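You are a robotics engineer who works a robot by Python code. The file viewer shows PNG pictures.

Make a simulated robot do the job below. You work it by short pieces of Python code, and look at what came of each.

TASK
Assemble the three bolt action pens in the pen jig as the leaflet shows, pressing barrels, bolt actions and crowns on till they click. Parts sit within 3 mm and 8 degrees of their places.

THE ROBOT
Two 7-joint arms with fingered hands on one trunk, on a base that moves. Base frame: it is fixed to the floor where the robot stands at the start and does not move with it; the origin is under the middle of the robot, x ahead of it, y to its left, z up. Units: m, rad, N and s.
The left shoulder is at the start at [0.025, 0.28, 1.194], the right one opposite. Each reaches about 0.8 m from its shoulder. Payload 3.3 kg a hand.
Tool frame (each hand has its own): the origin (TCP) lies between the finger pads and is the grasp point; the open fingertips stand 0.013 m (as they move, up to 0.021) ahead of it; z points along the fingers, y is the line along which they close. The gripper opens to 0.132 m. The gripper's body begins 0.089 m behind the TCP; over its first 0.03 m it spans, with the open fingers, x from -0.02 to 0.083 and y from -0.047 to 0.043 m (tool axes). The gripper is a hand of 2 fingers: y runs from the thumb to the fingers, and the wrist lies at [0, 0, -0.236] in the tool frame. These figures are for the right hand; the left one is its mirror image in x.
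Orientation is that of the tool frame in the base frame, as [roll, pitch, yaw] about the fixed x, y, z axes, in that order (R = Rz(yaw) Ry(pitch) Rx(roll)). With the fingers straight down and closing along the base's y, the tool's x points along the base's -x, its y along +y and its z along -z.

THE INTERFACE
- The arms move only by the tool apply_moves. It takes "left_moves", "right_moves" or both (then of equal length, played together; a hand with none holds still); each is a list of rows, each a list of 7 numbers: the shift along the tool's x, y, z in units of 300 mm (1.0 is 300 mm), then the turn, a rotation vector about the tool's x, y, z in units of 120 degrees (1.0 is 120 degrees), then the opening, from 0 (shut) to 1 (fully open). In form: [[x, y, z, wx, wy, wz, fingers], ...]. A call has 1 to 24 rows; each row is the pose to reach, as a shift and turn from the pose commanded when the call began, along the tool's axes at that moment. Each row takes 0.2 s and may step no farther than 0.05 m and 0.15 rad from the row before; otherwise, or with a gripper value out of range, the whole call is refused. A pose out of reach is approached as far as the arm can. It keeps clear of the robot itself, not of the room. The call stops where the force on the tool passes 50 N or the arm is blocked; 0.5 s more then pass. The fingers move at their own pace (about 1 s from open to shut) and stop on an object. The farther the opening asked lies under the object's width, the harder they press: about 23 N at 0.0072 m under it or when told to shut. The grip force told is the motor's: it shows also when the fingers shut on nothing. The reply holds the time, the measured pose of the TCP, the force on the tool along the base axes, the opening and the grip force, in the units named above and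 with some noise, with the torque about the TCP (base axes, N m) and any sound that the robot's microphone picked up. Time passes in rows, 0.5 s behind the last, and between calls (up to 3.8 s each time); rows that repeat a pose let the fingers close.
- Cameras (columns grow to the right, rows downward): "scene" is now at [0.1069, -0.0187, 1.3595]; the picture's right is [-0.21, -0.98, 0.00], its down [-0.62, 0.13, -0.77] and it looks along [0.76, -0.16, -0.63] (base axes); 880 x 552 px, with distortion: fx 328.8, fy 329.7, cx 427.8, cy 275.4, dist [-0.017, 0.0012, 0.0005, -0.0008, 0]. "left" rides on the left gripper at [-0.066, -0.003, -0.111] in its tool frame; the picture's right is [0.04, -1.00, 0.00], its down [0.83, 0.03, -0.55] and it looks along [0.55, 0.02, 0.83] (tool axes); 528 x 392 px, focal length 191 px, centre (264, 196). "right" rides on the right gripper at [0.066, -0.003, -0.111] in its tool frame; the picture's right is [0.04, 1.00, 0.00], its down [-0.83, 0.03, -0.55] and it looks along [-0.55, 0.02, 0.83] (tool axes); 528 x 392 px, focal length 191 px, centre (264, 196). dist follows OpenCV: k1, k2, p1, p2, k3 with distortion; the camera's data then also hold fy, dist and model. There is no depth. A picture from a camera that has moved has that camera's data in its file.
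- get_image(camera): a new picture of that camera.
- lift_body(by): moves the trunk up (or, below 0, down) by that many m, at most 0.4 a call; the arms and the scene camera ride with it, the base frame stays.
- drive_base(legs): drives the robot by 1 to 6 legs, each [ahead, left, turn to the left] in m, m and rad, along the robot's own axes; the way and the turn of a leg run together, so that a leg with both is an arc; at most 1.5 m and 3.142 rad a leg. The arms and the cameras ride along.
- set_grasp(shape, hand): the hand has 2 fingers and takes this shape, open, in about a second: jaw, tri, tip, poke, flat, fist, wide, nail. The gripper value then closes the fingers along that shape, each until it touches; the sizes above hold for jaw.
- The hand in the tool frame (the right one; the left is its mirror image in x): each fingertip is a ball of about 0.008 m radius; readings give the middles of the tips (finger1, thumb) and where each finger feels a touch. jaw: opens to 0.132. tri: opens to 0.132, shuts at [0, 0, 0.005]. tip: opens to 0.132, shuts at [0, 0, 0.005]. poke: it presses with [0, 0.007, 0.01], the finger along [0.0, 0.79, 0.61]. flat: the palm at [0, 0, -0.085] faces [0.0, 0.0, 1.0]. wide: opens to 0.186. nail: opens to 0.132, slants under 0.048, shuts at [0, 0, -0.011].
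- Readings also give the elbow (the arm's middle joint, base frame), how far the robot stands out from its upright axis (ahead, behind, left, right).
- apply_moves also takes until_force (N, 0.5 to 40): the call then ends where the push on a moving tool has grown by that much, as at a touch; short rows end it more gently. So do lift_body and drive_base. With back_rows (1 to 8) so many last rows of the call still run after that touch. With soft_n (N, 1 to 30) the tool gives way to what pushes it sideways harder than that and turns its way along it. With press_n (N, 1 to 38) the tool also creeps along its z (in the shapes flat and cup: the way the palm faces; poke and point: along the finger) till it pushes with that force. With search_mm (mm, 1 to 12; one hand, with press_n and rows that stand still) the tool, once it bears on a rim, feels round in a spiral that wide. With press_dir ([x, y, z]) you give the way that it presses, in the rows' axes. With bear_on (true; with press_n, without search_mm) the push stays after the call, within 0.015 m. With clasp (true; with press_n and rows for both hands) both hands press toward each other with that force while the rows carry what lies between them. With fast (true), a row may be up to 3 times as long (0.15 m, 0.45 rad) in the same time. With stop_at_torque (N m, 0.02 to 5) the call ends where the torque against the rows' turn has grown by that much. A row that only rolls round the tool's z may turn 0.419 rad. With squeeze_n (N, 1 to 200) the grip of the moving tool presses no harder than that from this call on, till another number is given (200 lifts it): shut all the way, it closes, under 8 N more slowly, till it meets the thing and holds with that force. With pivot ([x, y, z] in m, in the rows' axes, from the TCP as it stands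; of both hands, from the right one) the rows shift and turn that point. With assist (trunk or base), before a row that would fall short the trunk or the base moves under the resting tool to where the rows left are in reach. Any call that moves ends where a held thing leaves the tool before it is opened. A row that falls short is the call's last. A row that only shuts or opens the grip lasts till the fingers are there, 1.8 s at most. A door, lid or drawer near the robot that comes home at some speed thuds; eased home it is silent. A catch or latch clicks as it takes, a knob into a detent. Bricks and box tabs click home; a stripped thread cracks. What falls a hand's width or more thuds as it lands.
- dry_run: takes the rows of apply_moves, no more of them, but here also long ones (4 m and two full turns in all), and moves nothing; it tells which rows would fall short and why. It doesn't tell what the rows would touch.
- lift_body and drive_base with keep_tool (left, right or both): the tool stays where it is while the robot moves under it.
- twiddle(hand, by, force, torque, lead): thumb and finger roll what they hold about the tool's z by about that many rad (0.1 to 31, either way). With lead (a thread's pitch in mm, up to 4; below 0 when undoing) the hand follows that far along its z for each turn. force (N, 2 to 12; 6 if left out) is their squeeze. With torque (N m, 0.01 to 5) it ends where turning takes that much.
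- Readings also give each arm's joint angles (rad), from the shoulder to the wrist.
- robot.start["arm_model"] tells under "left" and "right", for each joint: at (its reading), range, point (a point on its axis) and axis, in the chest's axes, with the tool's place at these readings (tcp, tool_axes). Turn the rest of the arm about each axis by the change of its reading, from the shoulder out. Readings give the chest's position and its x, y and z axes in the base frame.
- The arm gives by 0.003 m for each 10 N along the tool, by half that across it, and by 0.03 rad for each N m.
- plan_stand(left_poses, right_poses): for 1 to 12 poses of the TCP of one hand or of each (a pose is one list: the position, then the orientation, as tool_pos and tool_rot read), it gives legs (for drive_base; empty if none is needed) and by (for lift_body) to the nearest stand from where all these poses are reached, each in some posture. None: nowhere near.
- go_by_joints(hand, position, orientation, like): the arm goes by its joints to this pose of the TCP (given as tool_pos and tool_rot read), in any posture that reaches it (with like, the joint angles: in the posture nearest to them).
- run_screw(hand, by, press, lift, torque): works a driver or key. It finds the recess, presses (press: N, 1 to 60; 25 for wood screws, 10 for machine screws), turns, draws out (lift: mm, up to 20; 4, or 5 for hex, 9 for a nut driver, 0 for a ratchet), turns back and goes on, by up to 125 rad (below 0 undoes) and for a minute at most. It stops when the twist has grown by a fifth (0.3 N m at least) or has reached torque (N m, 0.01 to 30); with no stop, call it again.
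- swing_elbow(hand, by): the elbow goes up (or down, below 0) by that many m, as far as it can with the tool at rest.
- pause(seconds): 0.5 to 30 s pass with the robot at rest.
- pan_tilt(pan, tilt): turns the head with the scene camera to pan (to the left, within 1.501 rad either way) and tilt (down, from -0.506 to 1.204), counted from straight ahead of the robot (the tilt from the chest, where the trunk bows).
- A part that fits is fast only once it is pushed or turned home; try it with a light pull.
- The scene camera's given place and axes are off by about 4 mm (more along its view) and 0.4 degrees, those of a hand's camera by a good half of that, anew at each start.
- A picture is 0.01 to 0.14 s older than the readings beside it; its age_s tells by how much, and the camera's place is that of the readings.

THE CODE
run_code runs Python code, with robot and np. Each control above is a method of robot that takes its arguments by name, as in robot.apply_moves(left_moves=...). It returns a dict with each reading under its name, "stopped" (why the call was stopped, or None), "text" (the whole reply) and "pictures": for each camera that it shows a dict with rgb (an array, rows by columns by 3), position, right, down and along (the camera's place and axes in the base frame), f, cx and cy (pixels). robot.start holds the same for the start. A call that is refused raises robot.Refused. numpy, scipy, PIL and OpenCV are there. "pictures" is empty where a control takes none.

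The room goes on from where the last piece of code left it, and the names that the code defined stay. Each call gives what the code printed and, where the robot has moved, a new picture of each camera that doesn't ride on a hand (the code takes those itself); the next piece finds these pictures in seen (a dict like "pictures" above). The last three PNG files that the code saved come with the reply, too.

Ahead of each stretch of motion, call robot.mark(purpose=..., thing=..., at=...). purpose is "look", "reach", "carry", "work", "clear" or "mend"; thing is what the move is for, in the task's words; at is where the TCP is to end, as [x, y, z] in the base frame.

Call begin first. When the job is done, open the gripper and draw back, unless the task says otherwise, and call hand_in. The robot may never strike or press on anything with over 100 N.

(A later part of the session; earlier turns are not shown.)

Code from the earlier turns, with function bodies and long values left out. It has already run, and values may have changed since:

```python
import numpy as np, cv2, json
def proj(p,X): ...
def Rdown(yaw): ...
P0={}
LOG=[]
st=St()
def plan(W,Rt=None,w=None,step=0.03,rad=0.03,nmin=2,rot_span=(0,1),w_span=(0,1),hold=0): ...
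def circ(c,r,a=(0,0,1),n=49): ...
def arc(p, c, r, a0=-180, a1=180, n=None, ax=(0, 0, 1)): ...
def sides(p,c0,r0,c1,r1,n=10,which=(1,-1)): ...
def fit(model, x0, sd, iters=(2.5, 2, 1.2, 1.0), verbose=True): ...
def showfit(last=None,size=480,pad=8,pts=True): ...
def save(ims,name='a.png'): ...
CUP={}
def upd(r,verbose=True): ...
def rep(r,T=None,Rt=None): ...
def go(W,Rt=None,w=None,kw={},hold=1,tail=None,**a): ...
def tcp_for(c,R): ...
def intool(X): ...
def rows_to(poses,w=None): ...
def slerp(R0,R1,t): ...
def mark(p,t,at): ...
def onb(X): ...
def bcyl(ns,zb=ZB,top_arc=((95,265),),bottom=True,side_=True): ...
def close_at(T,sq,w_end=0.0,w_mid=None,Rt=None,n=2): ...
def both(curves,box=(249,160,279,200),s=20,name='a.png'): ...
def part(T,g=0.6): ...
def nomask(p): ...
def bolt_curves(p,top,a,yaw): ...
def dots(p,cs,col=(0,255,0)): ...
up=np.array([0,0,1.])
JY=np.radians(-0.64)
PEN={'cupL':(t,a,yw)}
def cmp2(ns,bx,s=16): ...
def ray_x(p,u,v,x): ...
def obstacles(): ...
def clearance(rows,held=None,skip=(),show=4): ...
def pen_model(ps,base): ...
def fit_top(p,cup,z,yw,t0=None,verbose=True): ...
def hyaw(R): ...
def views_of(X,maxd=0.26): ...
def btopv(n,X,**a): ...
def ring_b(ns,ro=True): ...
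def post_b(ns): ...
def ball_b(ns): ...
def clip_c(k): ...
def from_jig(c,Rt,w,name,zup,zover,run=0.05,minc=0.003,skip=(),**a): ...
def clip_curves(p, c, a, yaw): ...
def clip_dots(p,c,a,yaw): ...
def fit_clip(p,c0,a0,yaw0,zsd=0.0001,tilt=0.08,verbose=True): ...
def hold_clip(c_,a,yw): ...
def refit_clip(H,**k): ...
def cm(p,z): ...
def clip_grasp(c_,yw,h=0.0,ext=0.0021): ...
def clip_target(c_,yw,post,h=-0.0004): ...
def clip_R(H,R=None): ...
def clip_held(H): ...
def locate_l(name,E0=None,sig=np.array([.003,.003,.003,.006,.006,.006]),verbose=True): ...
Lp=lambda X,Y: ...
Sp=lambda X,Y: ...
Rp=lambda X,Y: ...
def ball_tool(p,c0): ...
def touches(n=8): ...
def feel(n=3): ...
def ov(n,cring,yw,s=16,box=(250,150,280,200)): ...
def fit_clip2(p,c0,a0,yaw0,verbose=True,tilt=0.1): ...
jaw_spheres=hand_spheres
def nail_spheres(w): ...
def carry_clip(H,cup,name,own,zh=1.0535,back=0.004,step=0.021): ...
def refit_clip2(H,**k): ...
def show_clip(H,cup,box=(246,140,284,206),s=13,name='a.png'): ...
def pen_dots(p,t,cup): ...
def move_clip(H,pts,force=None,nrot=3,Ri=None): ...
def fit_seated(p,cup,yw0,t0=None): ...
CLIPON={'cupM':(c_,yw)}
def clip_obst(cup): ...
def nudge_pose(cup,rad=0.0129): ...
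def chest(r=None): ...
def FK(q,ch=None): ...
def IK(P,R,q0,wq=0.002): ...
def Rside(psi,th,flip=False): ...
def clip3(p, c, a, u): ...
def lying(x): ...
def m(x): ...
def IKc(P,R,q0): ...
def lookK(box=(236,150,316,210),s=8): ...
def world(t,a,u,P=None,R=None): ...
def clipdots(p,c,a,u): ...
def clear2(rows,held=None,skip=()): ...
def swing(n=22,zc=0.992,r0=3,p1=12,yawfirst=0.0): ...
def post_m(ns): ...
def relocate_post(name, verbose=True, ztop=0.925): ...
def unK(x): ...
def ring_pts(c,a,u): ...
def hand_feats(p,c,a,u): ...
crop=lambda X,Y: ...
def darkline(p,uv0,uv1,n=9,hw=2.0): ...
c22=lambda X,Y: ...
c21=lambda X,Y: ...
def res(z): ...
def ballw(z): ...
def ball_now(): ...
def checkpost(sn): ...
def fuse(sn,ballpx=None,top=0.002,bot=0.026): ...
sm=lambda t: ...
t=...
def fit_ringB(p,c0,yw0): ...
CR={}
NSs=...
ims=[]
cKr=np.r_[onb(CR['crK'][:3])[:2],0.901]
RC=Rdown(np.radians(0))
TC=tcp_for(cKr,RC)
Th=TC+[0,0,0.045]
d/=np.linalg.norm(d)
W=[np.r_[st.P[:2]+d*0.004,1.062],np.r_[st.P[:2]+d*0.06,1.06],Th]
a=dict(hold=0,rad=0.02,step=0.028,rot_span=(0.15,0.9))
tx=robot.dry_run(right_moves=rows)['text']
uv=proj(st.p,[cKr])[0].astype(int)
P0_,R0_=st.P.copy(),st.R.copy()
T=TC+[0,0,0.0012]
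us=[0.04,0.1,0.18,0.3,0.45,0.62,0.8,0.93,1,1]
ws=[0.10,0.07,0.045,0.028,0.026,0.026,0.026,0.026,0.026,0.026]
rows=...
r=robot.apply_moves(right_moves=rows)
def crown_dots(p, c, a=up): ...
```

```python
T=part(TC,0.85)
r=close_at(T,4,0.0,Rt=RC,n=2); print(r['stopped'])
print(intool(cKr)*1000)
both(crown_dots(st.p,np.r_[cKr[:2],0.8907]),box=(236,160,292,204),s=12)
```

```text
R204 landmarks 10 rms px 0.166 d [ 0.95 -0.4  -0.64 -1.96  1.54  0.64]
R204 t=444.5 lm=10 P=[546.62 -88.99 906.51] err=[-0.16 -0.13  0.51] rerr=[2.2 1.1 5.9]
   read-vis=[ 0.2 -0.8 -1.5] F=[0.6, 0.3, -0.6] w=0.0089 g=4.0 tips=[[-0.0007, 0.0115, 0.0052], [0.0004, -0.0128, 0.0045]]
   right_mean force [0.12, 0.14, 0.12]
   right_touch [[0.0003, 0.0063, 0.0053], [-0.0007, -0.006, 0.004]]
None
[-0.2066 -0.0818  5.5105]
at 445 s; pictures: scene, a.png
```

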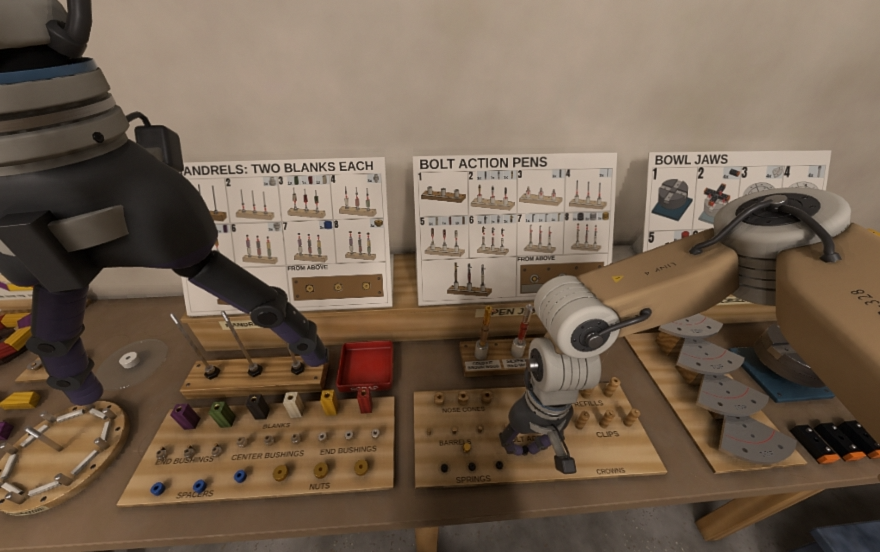

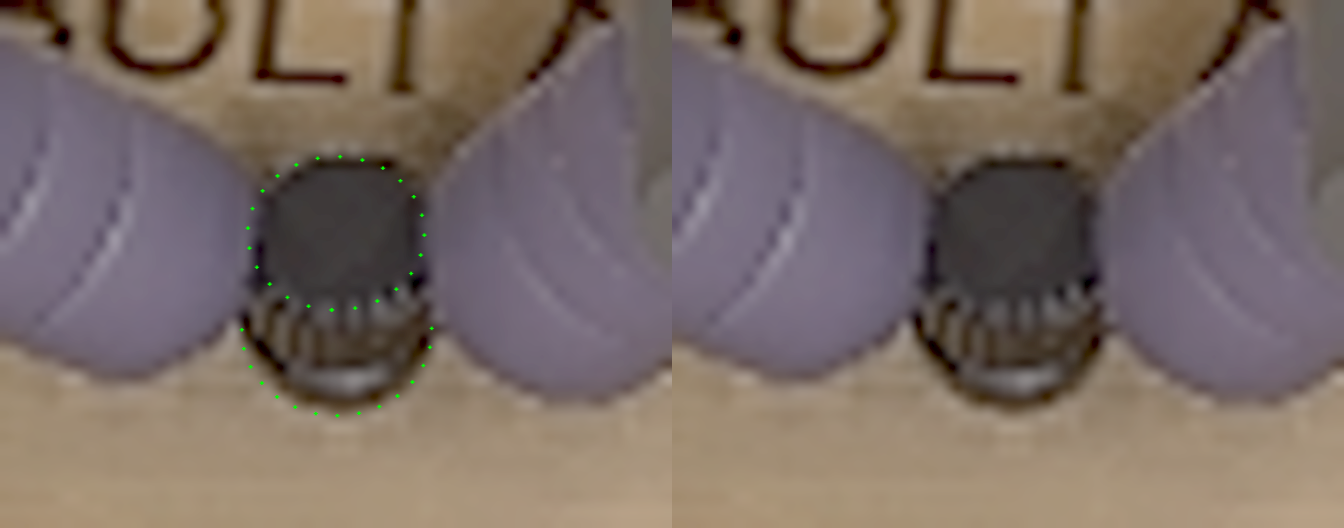

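```python
tb0=intool(np.r_[cKr[:2],0.8907])+[0,-0.0002,0]; print(tb0*1000)
P0_=st.P.copy(); Rc=st.R.copy(); poses=[(P0_+[0,0,z],Rc) for z in (0.002,0.007,0.015,0.025)]
mark('carry','black crown',tcp_for(np.r_[CUP['cupR'][:2],1.0505],Rc))
r=robot.apply_moves(right_moves=rows_to(poses,0.0)); upd(r); rep(r,poses[-1][0],Rc); print(r['stopped'])
def fit_crown(p,tb,at=np.array([0,0,-1.]),verbose=True):
    # tb: centre of the bottom face in the tool frame; height along the tool is kept
    q=nomask(p)
    def un(x):
        a=np.array([x[2],x[3],-1.]); a/=np.linalg.norm(a); return np.r_[x[:2],tb[2]],a
    def m(x):
        t,a=un(x); c=st.P+st.R@t; aw=st.R@a
        return [(q,arc(q,c+aw*0.0121,0.0051,140,220,8,ax=aw)),(q,arc(q,c,0.0058,-65,65,12,ax=aw))]
    x=fit(m,[tb[0],tb[1],-at[0]/at[2],-at[1]/at[2]],[.001,.001,.06,.03],iters=(1.5,1.2,1,1),verbose=False); t,a=un(x)
    if verbose: print('crown bottom in tool',(t*1000).round(2),'axis',a.round(3))
    return t,a
tb,ab=fit_crown(st.p,tb0)
both(crown_dots(st.p,st.P+st.R@tb,st.R@ab),box=(246,160,282,204),s=16)
```

```text
[-0.2177 -0.3046 15.8105]
R205 landmarks 13 rms px 0.141 d [ 0.63  0.16 -0.55 -0.03  0.51  1.04]
R205 t=445.7 lm=13 P=[546.5  -88.03 930.74] err=[-0.11  0.96 -0.77] rerr=[ 0.4 -1.4  0.2]
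   read-vis=[-0.  -1.2  0.1] F=[0.3, 0.2, 0.6] w=0.0082 g=4.4 tips=[[-0.0002, 0.0128, 0.0046], [0.0004, -0.0119, 0.0056]]
   right_touch [[0.0005, 0.0071, 0.0055], [0.0007, -0.006, 0.0049]]
None
crown bottom in tool [-0.29  0.07 15.81] axis [-0.032  0.006 -0.999]
at 446 s; pictures: scene, a.png
```

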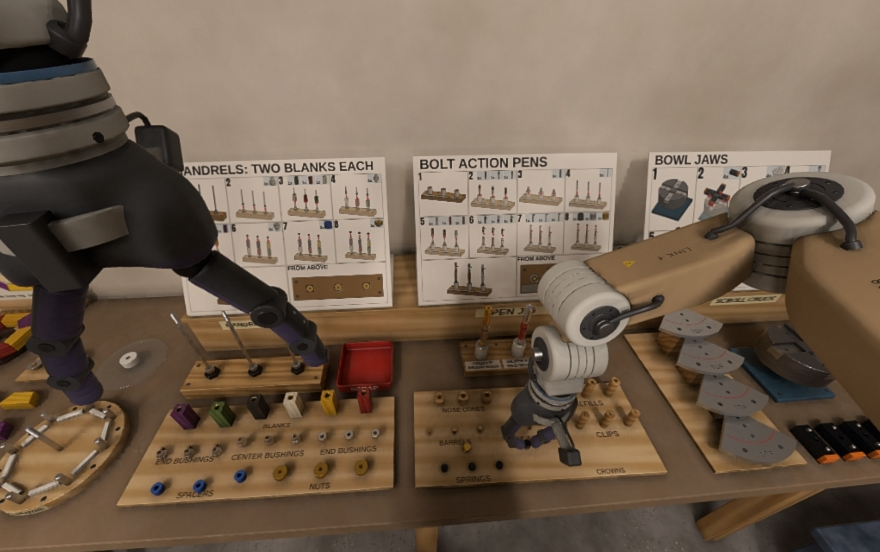

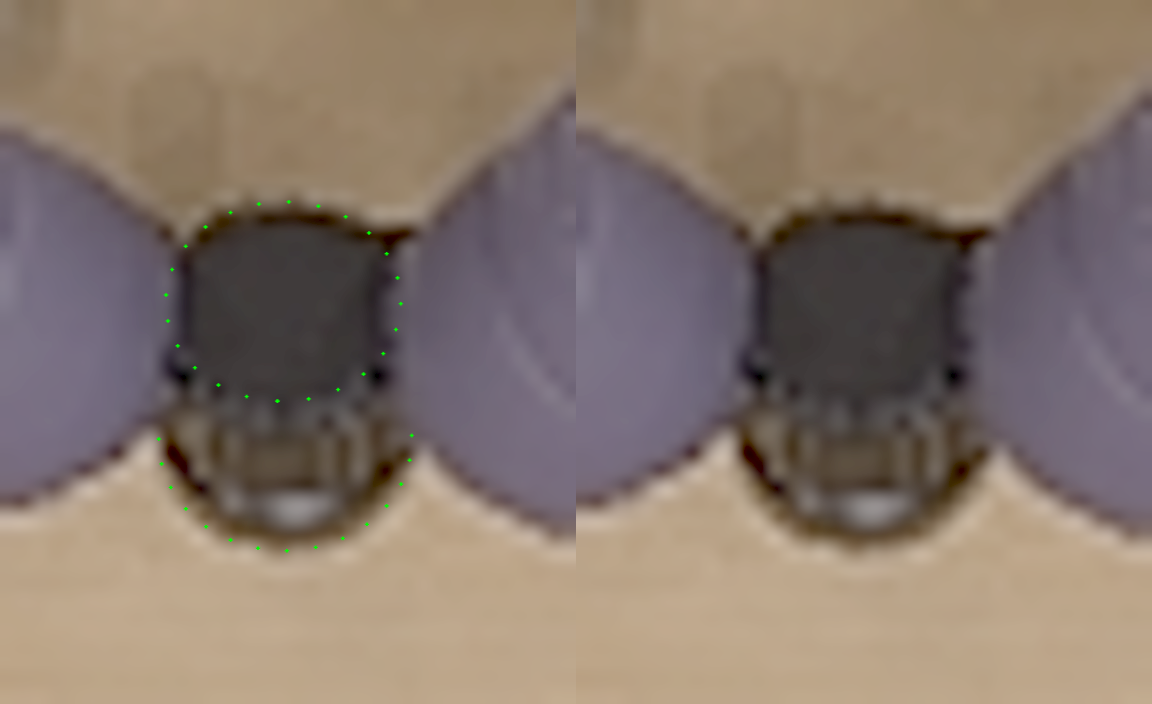

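```python
def crown_held(tb): return np.array([[tb[0],tb[1],tb[2]-d,0.0062] for d in (0.0045,0.007)])
def carry_crown(tb,cup,name,zb=1.0500,step=0.022,Rt=None):
    t,a,_=PEN[cup]; pin=t+a*0.007; Rt=Rdown(JY) if Rt is None else Rt
    T=np.r_[pin[:2],zb]-Rt@tb; d=T[:2]-st.P[:2]; L=np.linalg.norm(d); d/=L; zc=T[2]+0.010
    W=[np.r_[st.P[:2]+d*0.012,st.P[2]+0.045],np.r_[T[:2]-d*0.06,zc],np.r_[T[:2]-d*0.006,zc-0.002],T]
    a=dict(hold=2,rad=0.03,step=step,rot_span=(0.1,0.8))
    rows,_=plan(W,Rt,**a); print(len(rows),'rows'); assert clearance(rows,crown_held(tb))>0.0015
    tx=robot.dry_run(right_moves=rows)['text']; assert tx.startswith('every'),tx
    mark('carry',name,np.r_[CUP[cup][:2],1.0402]-Rt@tb); return go(W,Rt,**a)
def show_crown(tb,ab,cup,box=(236,150,286,216),s=12):
    t,a,_=PEN[cup]; c,yw=CLIPON[cup]; d=clip_curves(st.p,t+a*0.0015,a,yw)
    both(crown_dots(st.p,st.P+st.R@tb,st.R@ab)+pen_dots(st.p,t,cup)+dots(st.p,[d['ring'],d['ball']]+d['tab'],(255,0,0)),box=box,s=s)
    print('crown bottom - pin top',(st.P+st.R@tb-t-a*0.007)*1000)
r=carry_crown(tb,'cupR','black crown')
tb,ab=fit_crown(st.p,tb,ab); show_crown(tb,ab,'cupR')
```

```text
20 rows
clearance mm [('cupRleantop', np.float64(1.6), 17), ('cupRlean', np.float64(2.1), 17), ('cupR', np.float64(3.4), 17), ('cupRtop', np.float64(3.7), 17)]
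R206 t=450.4 lm=13 P=[ 747.85 -220.94 1065.69] err=[ 0.61 -1.44 -0.12] rerr=[-4.3  5.3  0.4]
   read-vis=[-1.5 -1.8 -1.8] F=[-0.4, 0.5, 0.1] w=0.0082 g=4.0 tips=[[-0.0002, 0.0128, 0.0046], [0.0004, -0.0119, 0.0056]]
   right_mean force [-0.21, 0.02, -0.44]
   right_touch [[-0.0006, 0.0068, 0.0055], [0.0001, -0.0059, 0.0051]]
crown bottom in tool [ 0.52  0.22 15.81] axis [-0.131 -0.004 -0.991]
crown bottom - pin top [-0.2774 -1.3476  4.212 ]
at 450 s; pictures: scene, a.png
```

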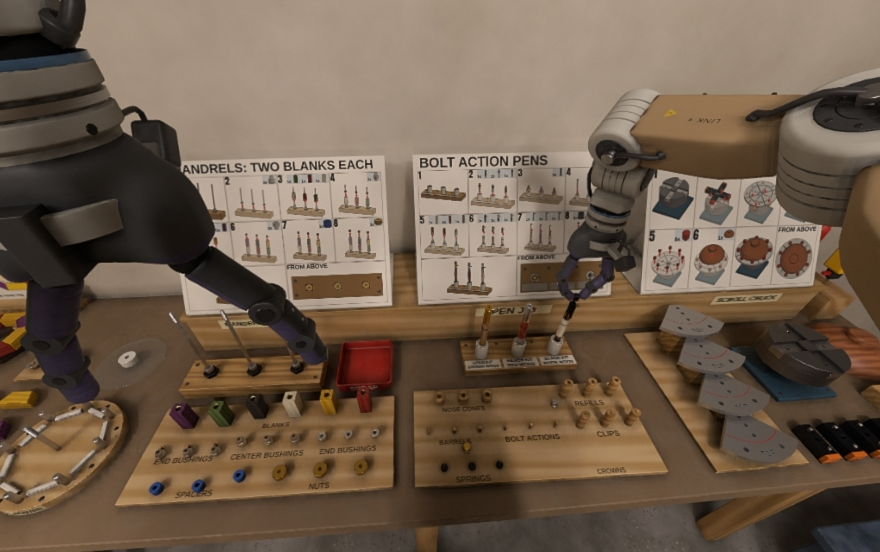

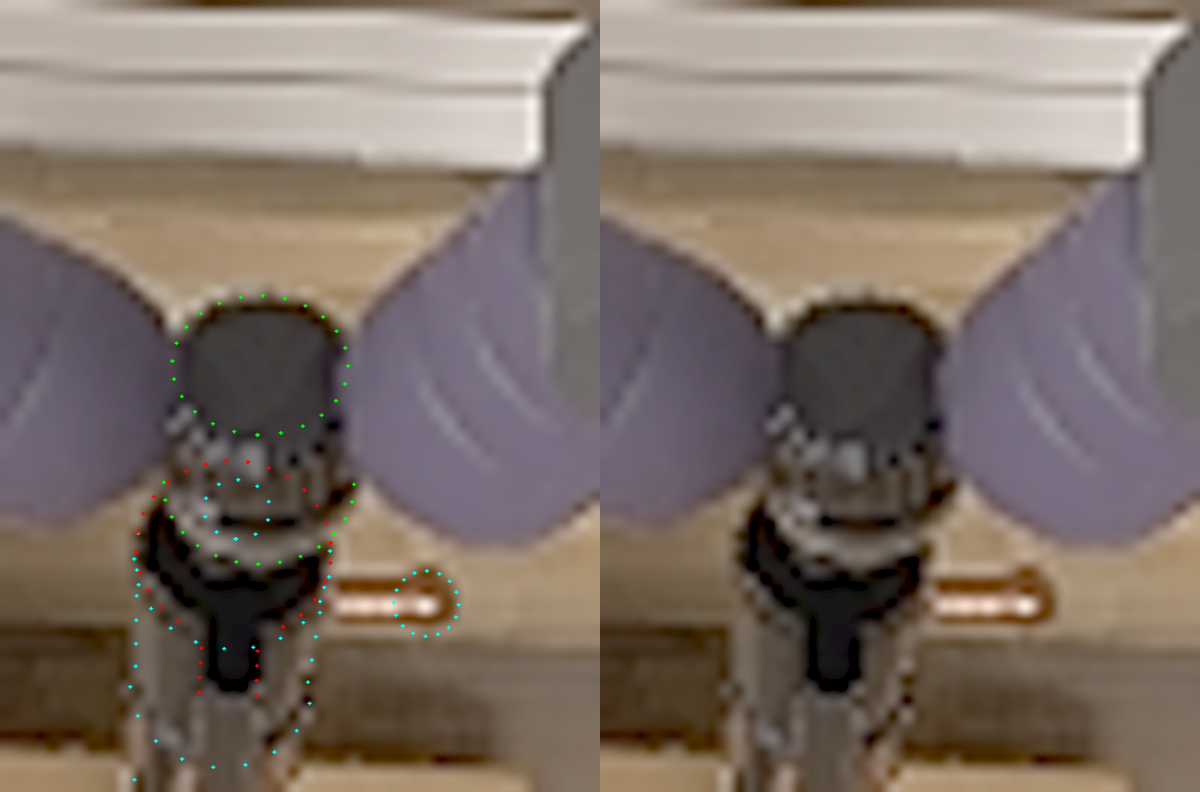

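```python
tb=np.array([-0.0002,0.0001,0.0158]); ab=np.array([-0.02,0,-1.])
def crown_on(tb,cup,zs=(1.0488,1.0475,1.0462,1.045,1.0436,1.0422),g=0.85,force=2.5):
    t,a,_=PEN[cup]; pin=t+a*0.006; Rt=Rdown(JY); c0=st.P+st.R@tb; xy=c0[:2]+(pin[:2]-c0[:2])*g; poses=[]
    for i,z in enumerate(zs):
        s=min(1,(i+1)/2); R=slerp(st.R,Rt,s); poses.append((np.r_[c0[:2]+(xy-c0[:2])*s,z]-R@tb,R))
    r=robot.apply_moves(right_moves=rows_to(poses),until_force=force); upd(r); rep(r,poses[-1][0],Rt); return r
r=crown_on(tb,'cupR'); show_crown(tb,ab,'cupR')
```

```text
R207 t=451.9 lm=13 P=[ 747.17 -219.41 1058.84] err=[-0.21  0.29  0.84] rerr=[ 4.6 -2.6  1.1]
   read-vis=[-0.5 -2.1 -1.3] F=[0.0, 0.0, -0.2] w=0.0082 g=3.8 tips=[[-0.0002, 0.0128, 0.0046], [0.0004, -0.0119, 0.0056]]
   right_touch [[0.0006, 0.0074, 0.0052], [0.0002, -0.0064, 0.005]]
crown bottom - pin top [-0.1166  0.1923 -2.6326]
at 452 s; pictures: scene, a.png
```

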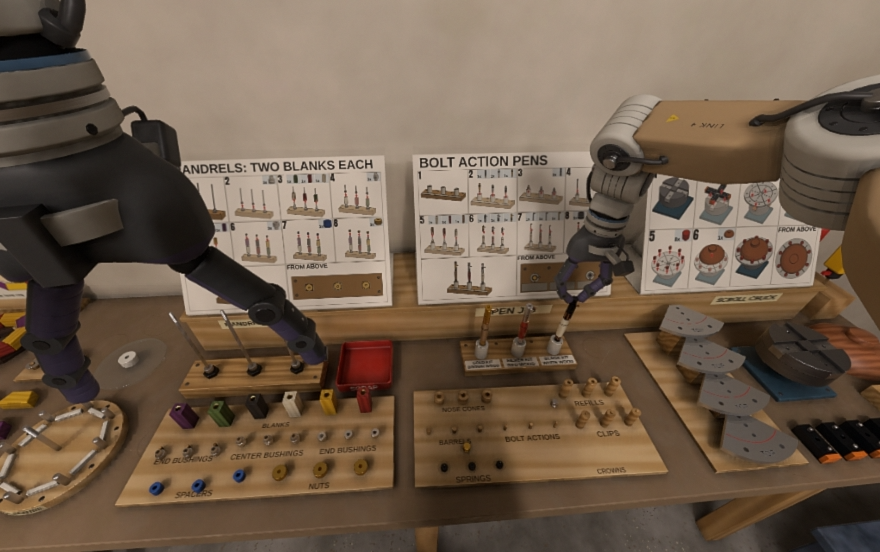

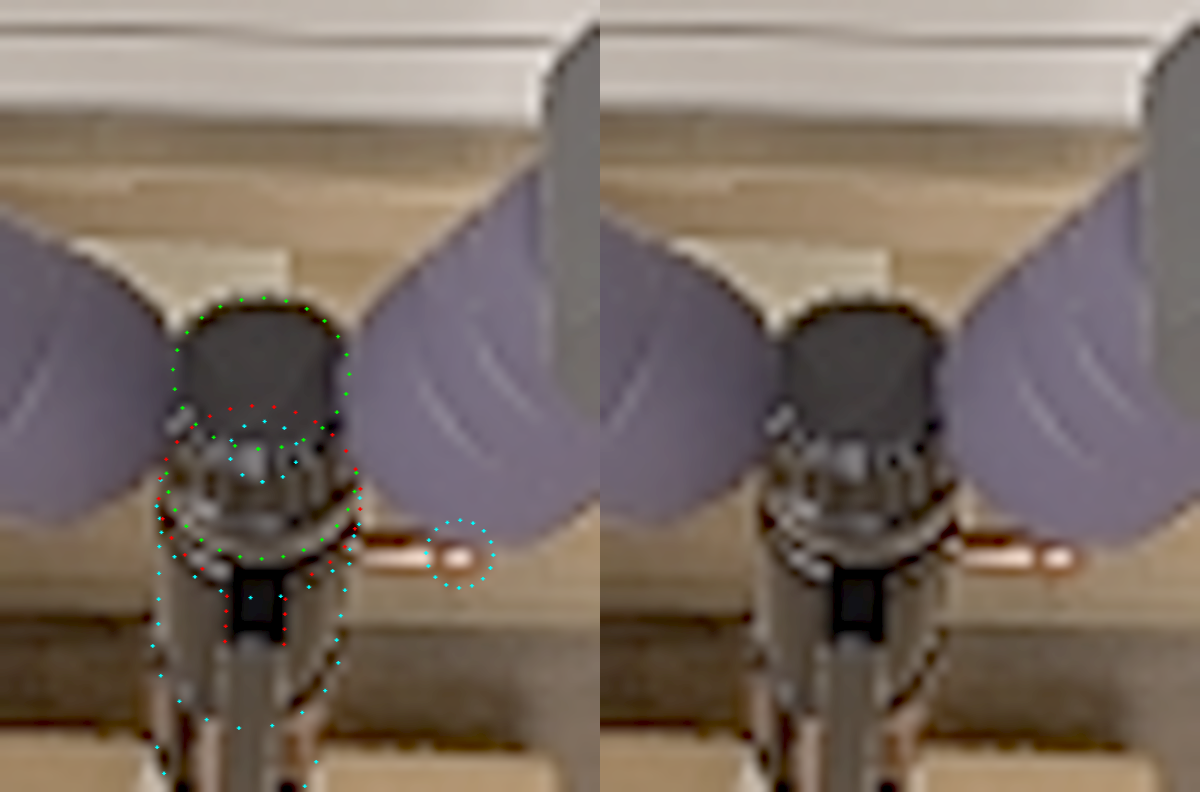

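```python
c0=st.P+st.R@tb; xy=CUP['cupR'][:2]+[-0.0001,0.0002]; Rt=Rdown(JY); poses=[]
for s,z in ((0,1.0422),(0.15,1.0417),(0.4,1.0417),(0.7,1.0417),(0.9,1.0417),(1,1.0417)):
    poses.append((np.r_[c0[:2]+(xy-c0[:2])*s,z]-Rt@tb,Rt))
mark('work','black crown',np.r_[xy,1.040]-Rt@tb)
r=robot.apply_moves(right_moves=rows_to(poses),until_force=4); upd(r); rep(r,poses[-1][0],Rt)
c0=st.P+st.R@tb; t=np.r_[c0[:2],1.0387]; a=t-np.r_[CUP['cupR'][:2],0.925]; a/=np.linalg.norm(a); PEN['cupR']=(t,a,JY); print((t-CUP['cupR'])[:2]*1000)
show_crown(tb,ab,'cupR',box=(240,120,286,200),s=12)
```

```text
R208 landmarks 12 rms px 0.13 d [ 0.32  1.01  0.15  1.53 -0.68 -0.19]
R208 t=453.6 lm=12 P=[ 746.29 -213.07 1057.16] err=[ 0.68  0.31 -0.34] rerr=[-2.2 -1.2 -7.4]
   read-vis=[ 0.  -1.8 -0.4] F=[0.0, 0.5, 1.9] w=0.0083 g=3.4 tips=[[-0.0002, 0.0128, 0.0046], [0.0004, -0.0119, 0.0056]]
   right_touch [[0.0002, 0.0065, 0.0049], [0.0004, -0.0064, 0.0049]]
Traceback (most recent call last):
  File "code261", line 6, in <module>
    c0=st.P+st.R@tb; t=np.r_[c0[:2],1.0387]; a=t-np.r_[CUP['cupR'][:2],0.925]; a/=np.linalg.norm(a); PEN['cupR']=(t,a,JY); print((t-CUP['cupR'])[:2]*1000)
                                                                                                                                  ~^~~~~~~~~~~~
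ValueError: operands could not be broadcast together with shapes (3,) (4,)
at 454 s; pictures: scene
```

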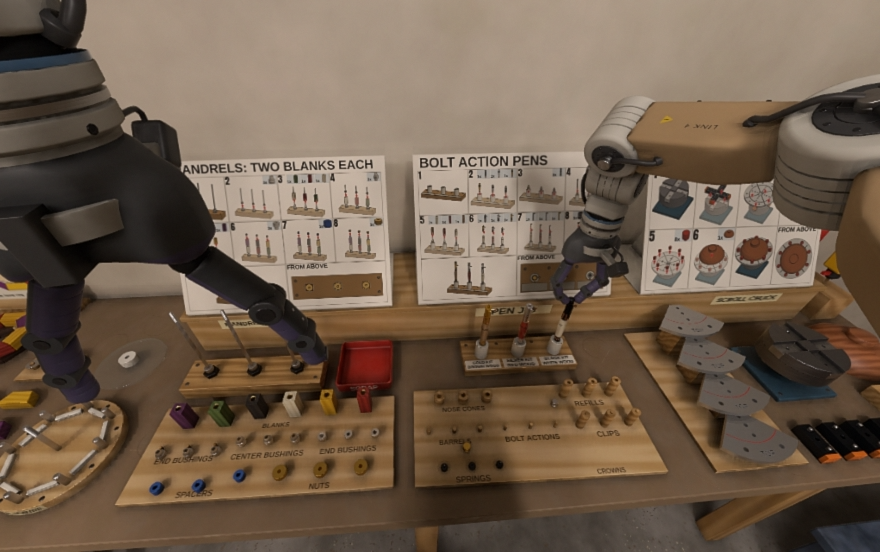

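```python
print((t[:2]-CUP['cupR'][:2])*1000)
show_crown(tb,ab,'cupR',box=(240,120,286,200),s=12)
```

```text
[0.5969 0.4725]
crown bottom - pin top [-0.0368 -0.0291 -4.3372]
at 454 s; pictures: a.png
```

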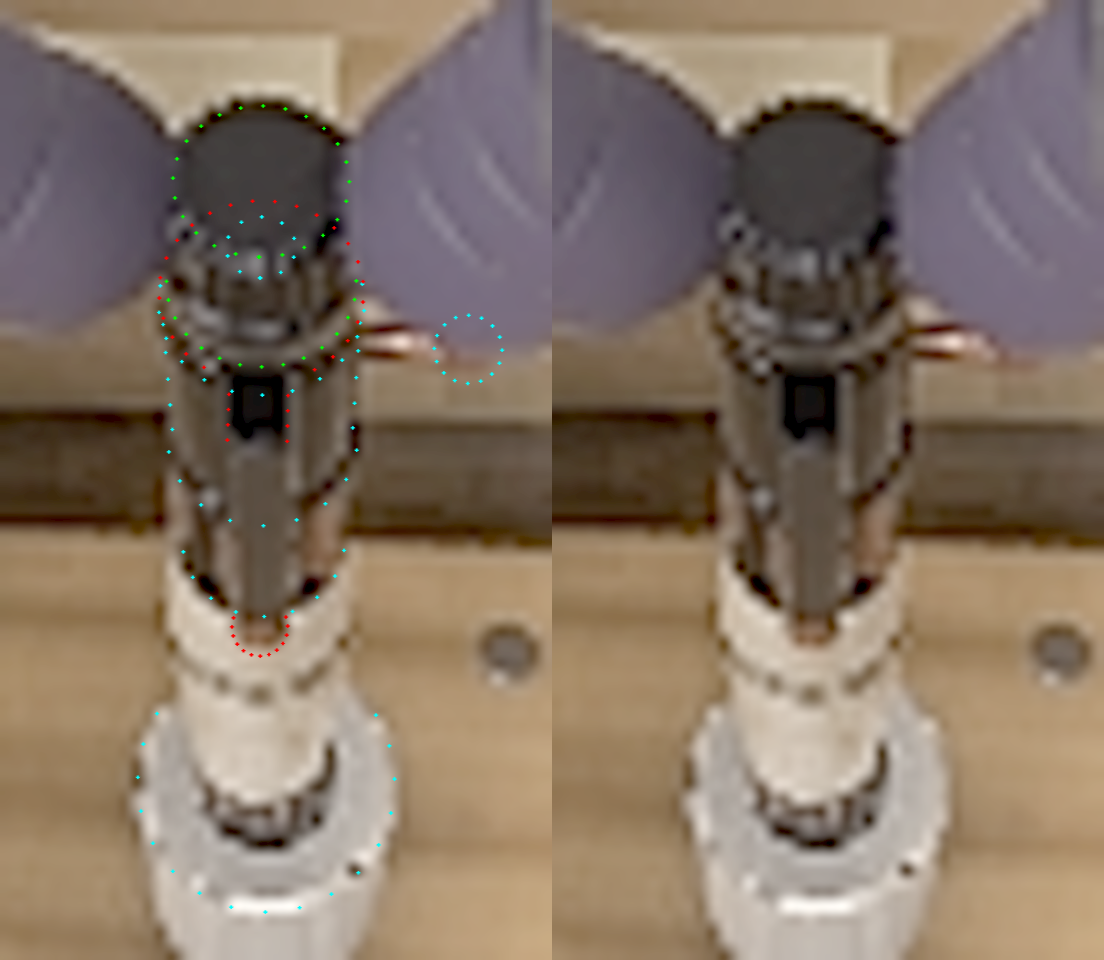

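```python
def crown_press(tb,cup,depth=0.0035,force=7,step=0.0005,g=0.8):
    c0=st.P+st.R@tb; xy=c0[:2]+(CUP[cup][:2]-c0[:2])*g; Rt=Rdown(JY); poses=[]; n=int(round(depth/step))
    for i in range(1,n+1):
        s=min(1,i/2); e=step*i; R=slerp(st.R,Rt,s)
        poses.append((np.r_[c0[:2]+(xy-c0[:2])*s+np.array([-0.06,-0.015])*e,c0[2]-e]-R@tb,R))
    r=robot.apply_moves(right_moves=rows_to(poses),until_force=force); upd(r); rep(r,poses[-1][0],Rt); return r
r=crown_press(tb,'cupR'); print(r['stopped'])
show_crown(tb,ab,'cupR',box=(240,120,286,200),s=12)
```

```text
R209 t=455.4 lm=11 P=[ 745.91 -212.93 1055.79] err=[0.29 0.61 2.12] rerr=[-0.7 -2.   1.7]
   read-vis=[-0.9 -0.8 -1.2] F=[0.0, 0.0, 6.7] w=0.0089 g=4.3 tips=[[-0.0001, 0.0115, 0.0043], [0.0001, -0.0122, 0.0038]]
   right_touch [[-0.0002, 0.0071, 0.0046], [-0.0007, -0.0062, 0.0041]]
None
crown bottom - pin top [-0.4026  0.1421 -5.7122]
at 455 s; pictures: scene, a.png
```

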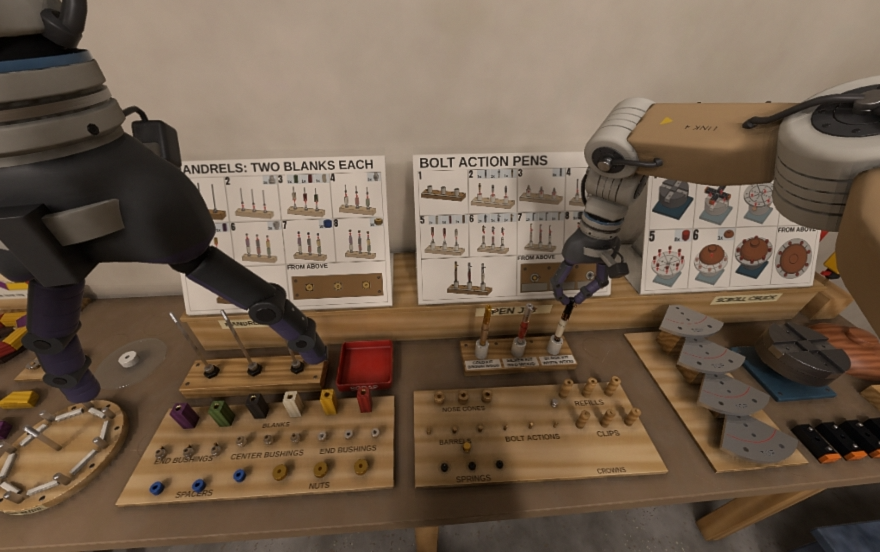

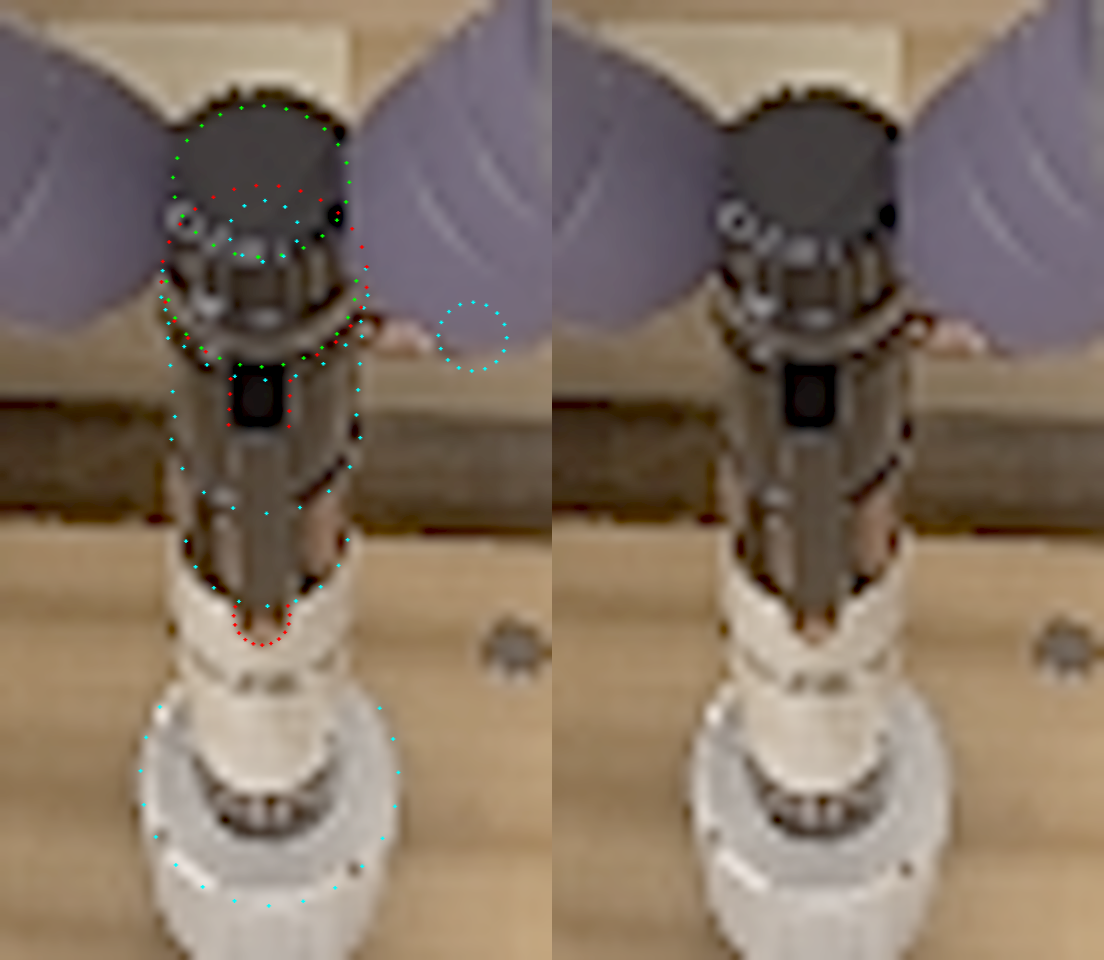

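```python
for l in LOG:
    if abs(l['F'][2])>3: print(l['name'],l['t'],(l['vP']*1000).round(1),l['w'],l['F'])
print(st.r['text'][:1500])
```

```text
R80 183.3 [ 749.4  -51.8 1009.9] 0.0038 [-0.4, 0.0, 3.1]
R94 213.4 [ 746.3 -131.8 1014.2] 0.0014 [0.2, 0.5, 3.1]
R183 399.6 [ 579.9 -169.6  906.6] 0.0 [0.9, -1.2, 7.2]
R209 455.4 [ 745.9 -212.9 1055.8] 0.0089 [0.0, 0.0, 6.7]
time_s: 455.4
left_tool_pos: [0.4604, 0.2385, 1.2908]
left_tool_rot: [3.14, -0.001, -3.012]
left_wrist_force: [-0.7, 0.8, -0.7]
left_torque: [-0.01, -0.03, 0.04]
left_width: 0.1319
left_gripper_force: 0.1
left_shape: jaw
left_fingertips: [[0.0005, 0.0738, 0.005], [-0.0007, -0.0751, 0.0042]]
left_joint angles: [2.564, 0.201, -1.614, 1.813, -1.464, 0.974, -1.494]
left_elbow: [0.3534, 0.4327, 1.5553]
right_tool_pos: [0.745, -0.2137, 1.0546]
right_tool_rot: [3.141, 0.0, 3.133]
right_wrist_force: [0.0, 0.0, 6.7]
right_torque: [-0.01, 0.01, 0.0]
right_width: 0.0089
right_gripper_force: 4.3
right_shape: jaw
right_fingertips: [[-0.0001, 0.0115, 0.0043], [0.0001, -0.0122, 0.0038]]
right_touch: [[-0.0002, 0.0071, 0.0046], [-0.0007, -0.0062, 0.0041]]
right_joint angles: [1.953, 0.504, -2.278, 1.096, -1.25, 0.52, 0.702]
right_elbow: [0.5379, -0.2624, 1.3935]
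right joints allow a turn about the tool's z of: [2.443, -3.84]
trunk travel left (down, up): [-0.594, 0.167]
robot x, y, heading: [0.2093, 0.1007, 0.127]
stands out: [0.535, 0.294, 0.358, 0.477]
chest position: [0.2162, 0.0988, 1.3125]
chest axes: [[0.9915, 0.1301, -0.0086], [-0.1301, 0.9915, 0.0007], [0.0086, 0.0004, 1.0]]
head pan, tilt: [-0.211, 0.682]
at 455 s; pictures: none, as the robot has not moved
```

```python
import linecache
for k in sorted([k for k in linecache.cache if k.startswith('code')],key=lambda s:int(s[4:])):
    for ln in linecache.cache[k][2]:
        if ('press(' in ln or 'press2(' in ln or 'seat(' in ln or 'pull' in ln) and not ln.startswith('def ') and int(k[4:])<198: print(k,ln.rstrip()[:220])
for l in LOG:
    if l['name'] in ['R%d'%i for i in list(range(78,86))+list(range(92,98))+list(range(102,106))+list(range(109,115))]: print(l['name'],l['t'],(l['vP']*1000).round(1),l['w'],l['F'])
```

```text
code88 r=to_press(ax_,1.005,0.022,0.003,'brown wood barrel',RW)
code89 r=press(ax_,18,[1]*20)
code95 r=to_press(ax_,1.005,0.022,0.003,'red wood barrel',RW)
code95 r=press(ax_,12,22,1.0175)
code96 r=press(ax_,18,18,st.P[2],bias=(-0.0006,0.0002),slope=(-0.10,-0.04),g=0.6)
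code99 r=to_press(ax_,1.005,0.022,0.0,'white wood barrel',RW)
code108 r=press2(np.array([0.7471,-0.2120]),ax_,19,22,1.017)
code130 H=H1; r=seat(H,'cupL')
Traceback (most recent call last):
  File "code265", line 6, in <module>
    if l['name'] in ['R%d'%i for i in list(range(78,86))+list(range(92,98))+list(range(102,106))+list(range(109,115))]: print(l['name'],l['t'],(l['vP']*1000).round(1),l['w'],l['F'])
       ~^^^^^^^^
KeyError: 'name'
at 455 s; pictures: none, as the robot has not moved
```

```python
def crown_press(tb,cup,depth=0.0035,force=7,step=0.0005,g=0.8,**kw):
    c0=st.P+st.R@tb; xy=c0[:2]+(CUP[cup][:2]-c0[:2])*g; Rt=Rdown(JY); poses=[]; n=int(round(depth/step))
    for i in range(1,n+1):
        s=min(1,i/2); e=step*i; R=slerp(st.R,Rt,s)
        poses.append((np.r_[c0[:2]+(xy-c0[:2])*s+np.array([-0.06,-0.015])*e,c0[2]-e]-R@tb,R))
    r=robot.apply_moves(right_moves=rows_to(poses),until_force=force,**kw); upd(r); rep(r,poses[-1][0],Rt); return r
r=crown_press(tb,'cupR',depth=0.0035,force=9,squeeze_n=7); print(r['stopped'])
show_crown(tb,ab,'cupR',box=(240,120,286,200),s=12)
```

```text
R210 landmarks 11 rms px 0.136 d [ 0.38  0.91 -0.94  2.04  1.38  1.38]
R210 t=457.0 lm=11 P=[ 745.62 -213.56 1051.38] err=[ 0.08 -0.06 -0.91] rerr=[2.6 5.7 2.1]
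   read-vis=[ 0.3 -1.6 -0.6] F=[-0.1, -0.9, 4.7] w=0.0089 g=6.8 tips=[[-0.0001, 0.011, 0.005], [-0.0008, -0.0108, 0.0037]]
   right_touch [[-0.0005, 0.0071, 0.0036], [-0.0003, -0.006, 0.0032]]
None
crown bottom - pin top [ -0.8128  -0.4424 -10.1218]
at 457 s; pictures: scene, a.png
```

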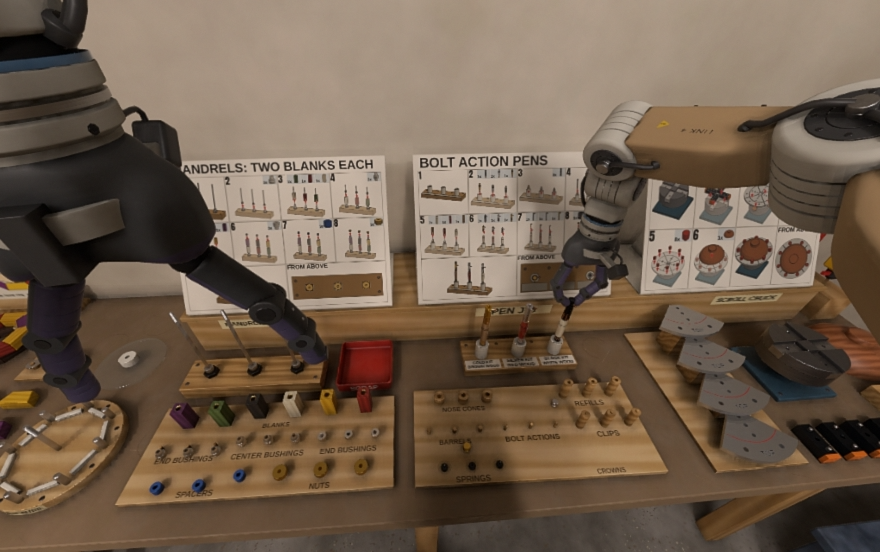

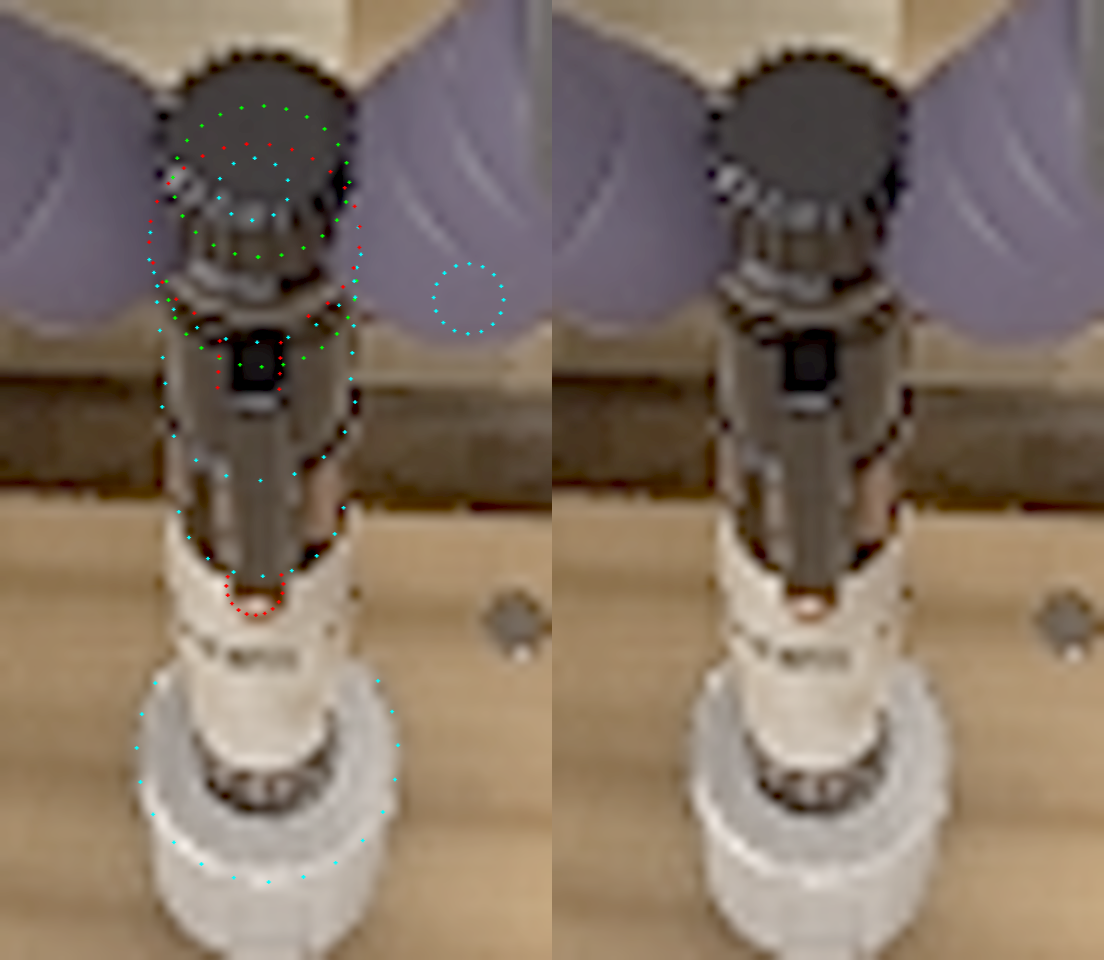

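```python
def over_crown(cup,name,unload,ztop=1.0535,gap=0.003):
    Rt=Rdown(JY); T=tcp_for([CUP[cup][0]-0.0002,CUP[cup][1]+0.0002,ztop+0.0088+gap],Rt); mark('work',name,T-[0,0,0.006])
    P1=st.P+[0,0,unload]; R0_=st.R.copy(); rows=rows_to([(P1,R0_)],st.w)+rows_to([(P1,R0_)],0.021)
    n=max(2,int(np.ceil((T[2]-P1[2])/0.007)))
    rows+=rows_to([(P1+(T-P1)*t,slerp(R0_,Rt,t)) for t in np.linspace(0,1,n+1)[1:]],0.021)
    rows+=rows_to([(T,Rt)],0.021)+rows_to([(T,Rt)],0.0)
    # the squeeze limit is lifted only afterwards, by the pressing call
    r=robot.apply_moves(right_moves=rows); st.w=0.0; upd(r); rep(r,T,Rt); return r
def pen_state(cup,zc=1.0414,box=(240,140,290,216),s=12,yw0=0.0):
    t,a,_=PEN[cup]; p=st.p; q=nomask(p)
    def un(x):
        t=np.r_[x[:2],1.0387]; a=t-np.r_[CUP[cup][:2],0.925]; return t,a/np.linalg.norm(a)
    def m(x):
        t,a=un(x); d=clip_curves(q,t+a*0.0015,a,x[2]); cs=bolt_curves(q,t,a,x[3])
        return [(q,d['ball']),(q,d['tab'][0]),(q,d['tab'][1]),(q,cs[3])]+[(q,s_) for s_ in sides(q,t-a*0.018,0.0063,t-a*0.002,0.0063,6)]
    x=fit(m,[t[0],t[1],yw0,JY],[.001,.001,.08,.08],iters=(1.5,1.2,1,1),verbose=False); t,a=un(x)
    print(cup,'top off',((t[:2]-CUP[cup][:2])*1000).round(2),'clip yaw',np.degrees(x[2]).round(1),'handle yaw',np.degrees(x[3]).round(1))
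    d=clip_curves(q,t+a*0.0015,a,x[2])
    both(crown_dots(p,t+a*(zc-1.0387),a)+pen_dots(p,t,cup)+dots(p,[d['ball']]+d['tab'],(255,0,0)),box=box,s=s)
    return t,a,x[2],x[3]
r=over_crown('cupR','black crown',0.0018)
PEN['cupR']=(np.r_[CUP['cupR'][:2],1.0387],up,JY); ps_=pen_state('cupR')
```

```text
R211 t=460.2 lm=13 P=[ 745.22 -213.58 1068.36] err=[-0.58 -0.67 -1.94] rerr=[1.6 0.7 1.5]
   read-vis=[-0.1 -0.7 -1.3] F=[0.5, -0.1, 1.1] w=0.0001 g=5.1 tips=[[-0.0002, 0.0075, 0.0054], [-0.0004, -0.0049, 0.0052]]
   right_mean force [-0.11, -0.04, 0.1]
   heard: snap
cupR top off [ 1.2  -0.41] clip yaw 1.2 handle yaw -1.5
at 460 s; pictures: scene, a.png
```

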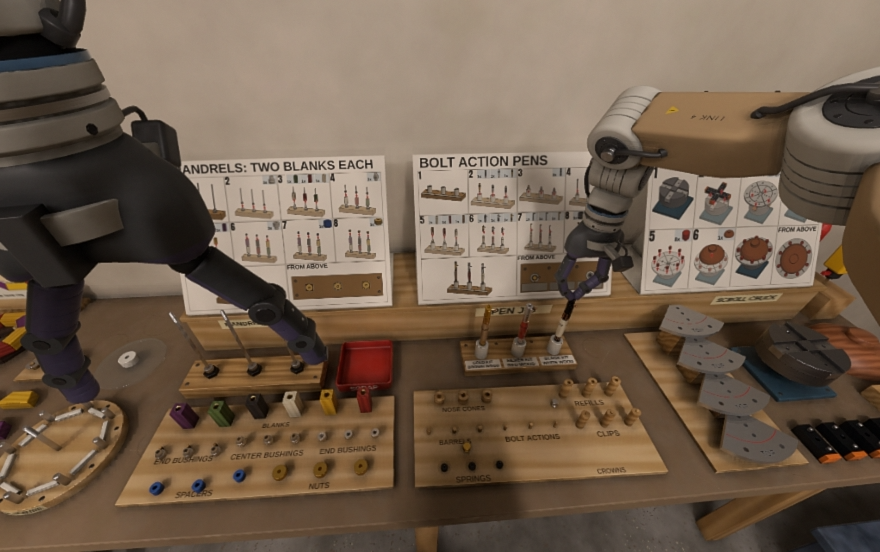

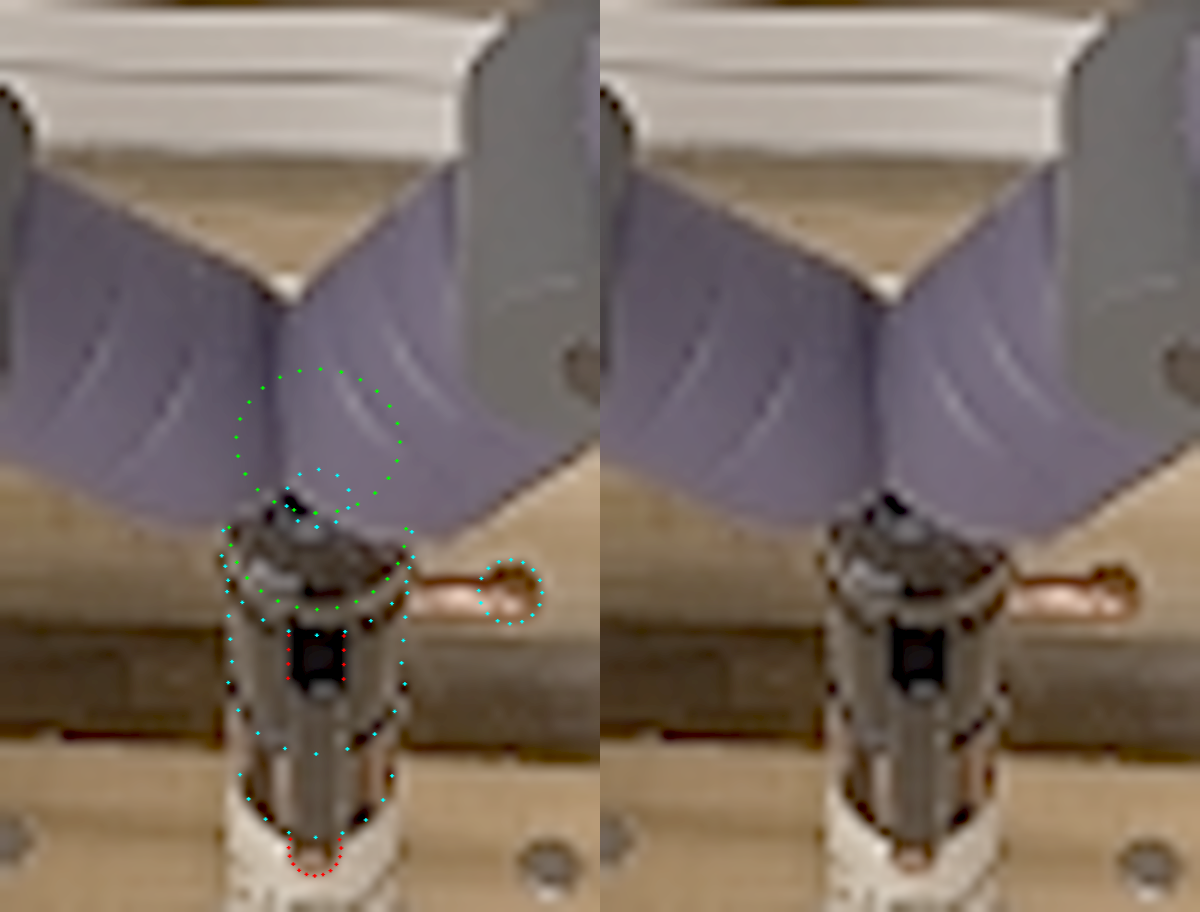

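```python
def top_press(cup,top_xy,vy,force=12,depth=0.008,z_touch=1.0665,step=0.0007,**kw):
    # vy: where the notch between the shut tips lies along the tool's y
    Rt=Rdown(JY); V=np.array([0,vy,0.]); T0=np.array(top_xy)-(Rt@V)[:2]; T1=CUP[cup][:2]+[0.0002,0]-(Rt@V)[:2]; poses=[]
    for i in range(int(round(depth/step))):
        z=st.P[2]-step*max(0.3,i); t=min(1,(i+1)/2); e=max(0,z_touch-z); u=np.clip((e-0.0008)/0.002,0,1)
        poses.append((np.r_[st.P[:2]+(T0-st.P[:2])*t+(T1-T0)*u+np.array([-0.07,-0.02])*e,z],Rt))
    mark('work',CRN[cup],poses[-1][0])
    r=robot.apply_moves(right_moves=rows_to(poses),until_force=force,**kw); upd(r); rep(r); return r
CRN=dict(cupR='black crown',cupM='silver crown',cupL='gold crown')
r=top_press('cupR',ps_[0][:2]+[-0.0003,0],0.0013,force=11)
ps_=pen_state('cupR',zc=1.0402)
```

```text
R212 t=462.8 lm=13 P=[ 746.05 -214.29 1067.88]
   read-vis=[-0.6 -0.7 -1.1] F=[0.3, -0.3, 2.9] w=0.0001 g=4.6 tips=[[-0.0002, 0.0075, 0.0054], [-0.0003, -0.0058, 0.004]]
   stopped in row 10 (right hand): the force on the tool changed by as much as was asked; the commanded pose now lies on the row's line, as far along as the tool got
cupR top off [ 1.94 -1.17] clip yaw 1.0 handle yaw -7.9
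at 463 s; pictures: scene, a.png
```

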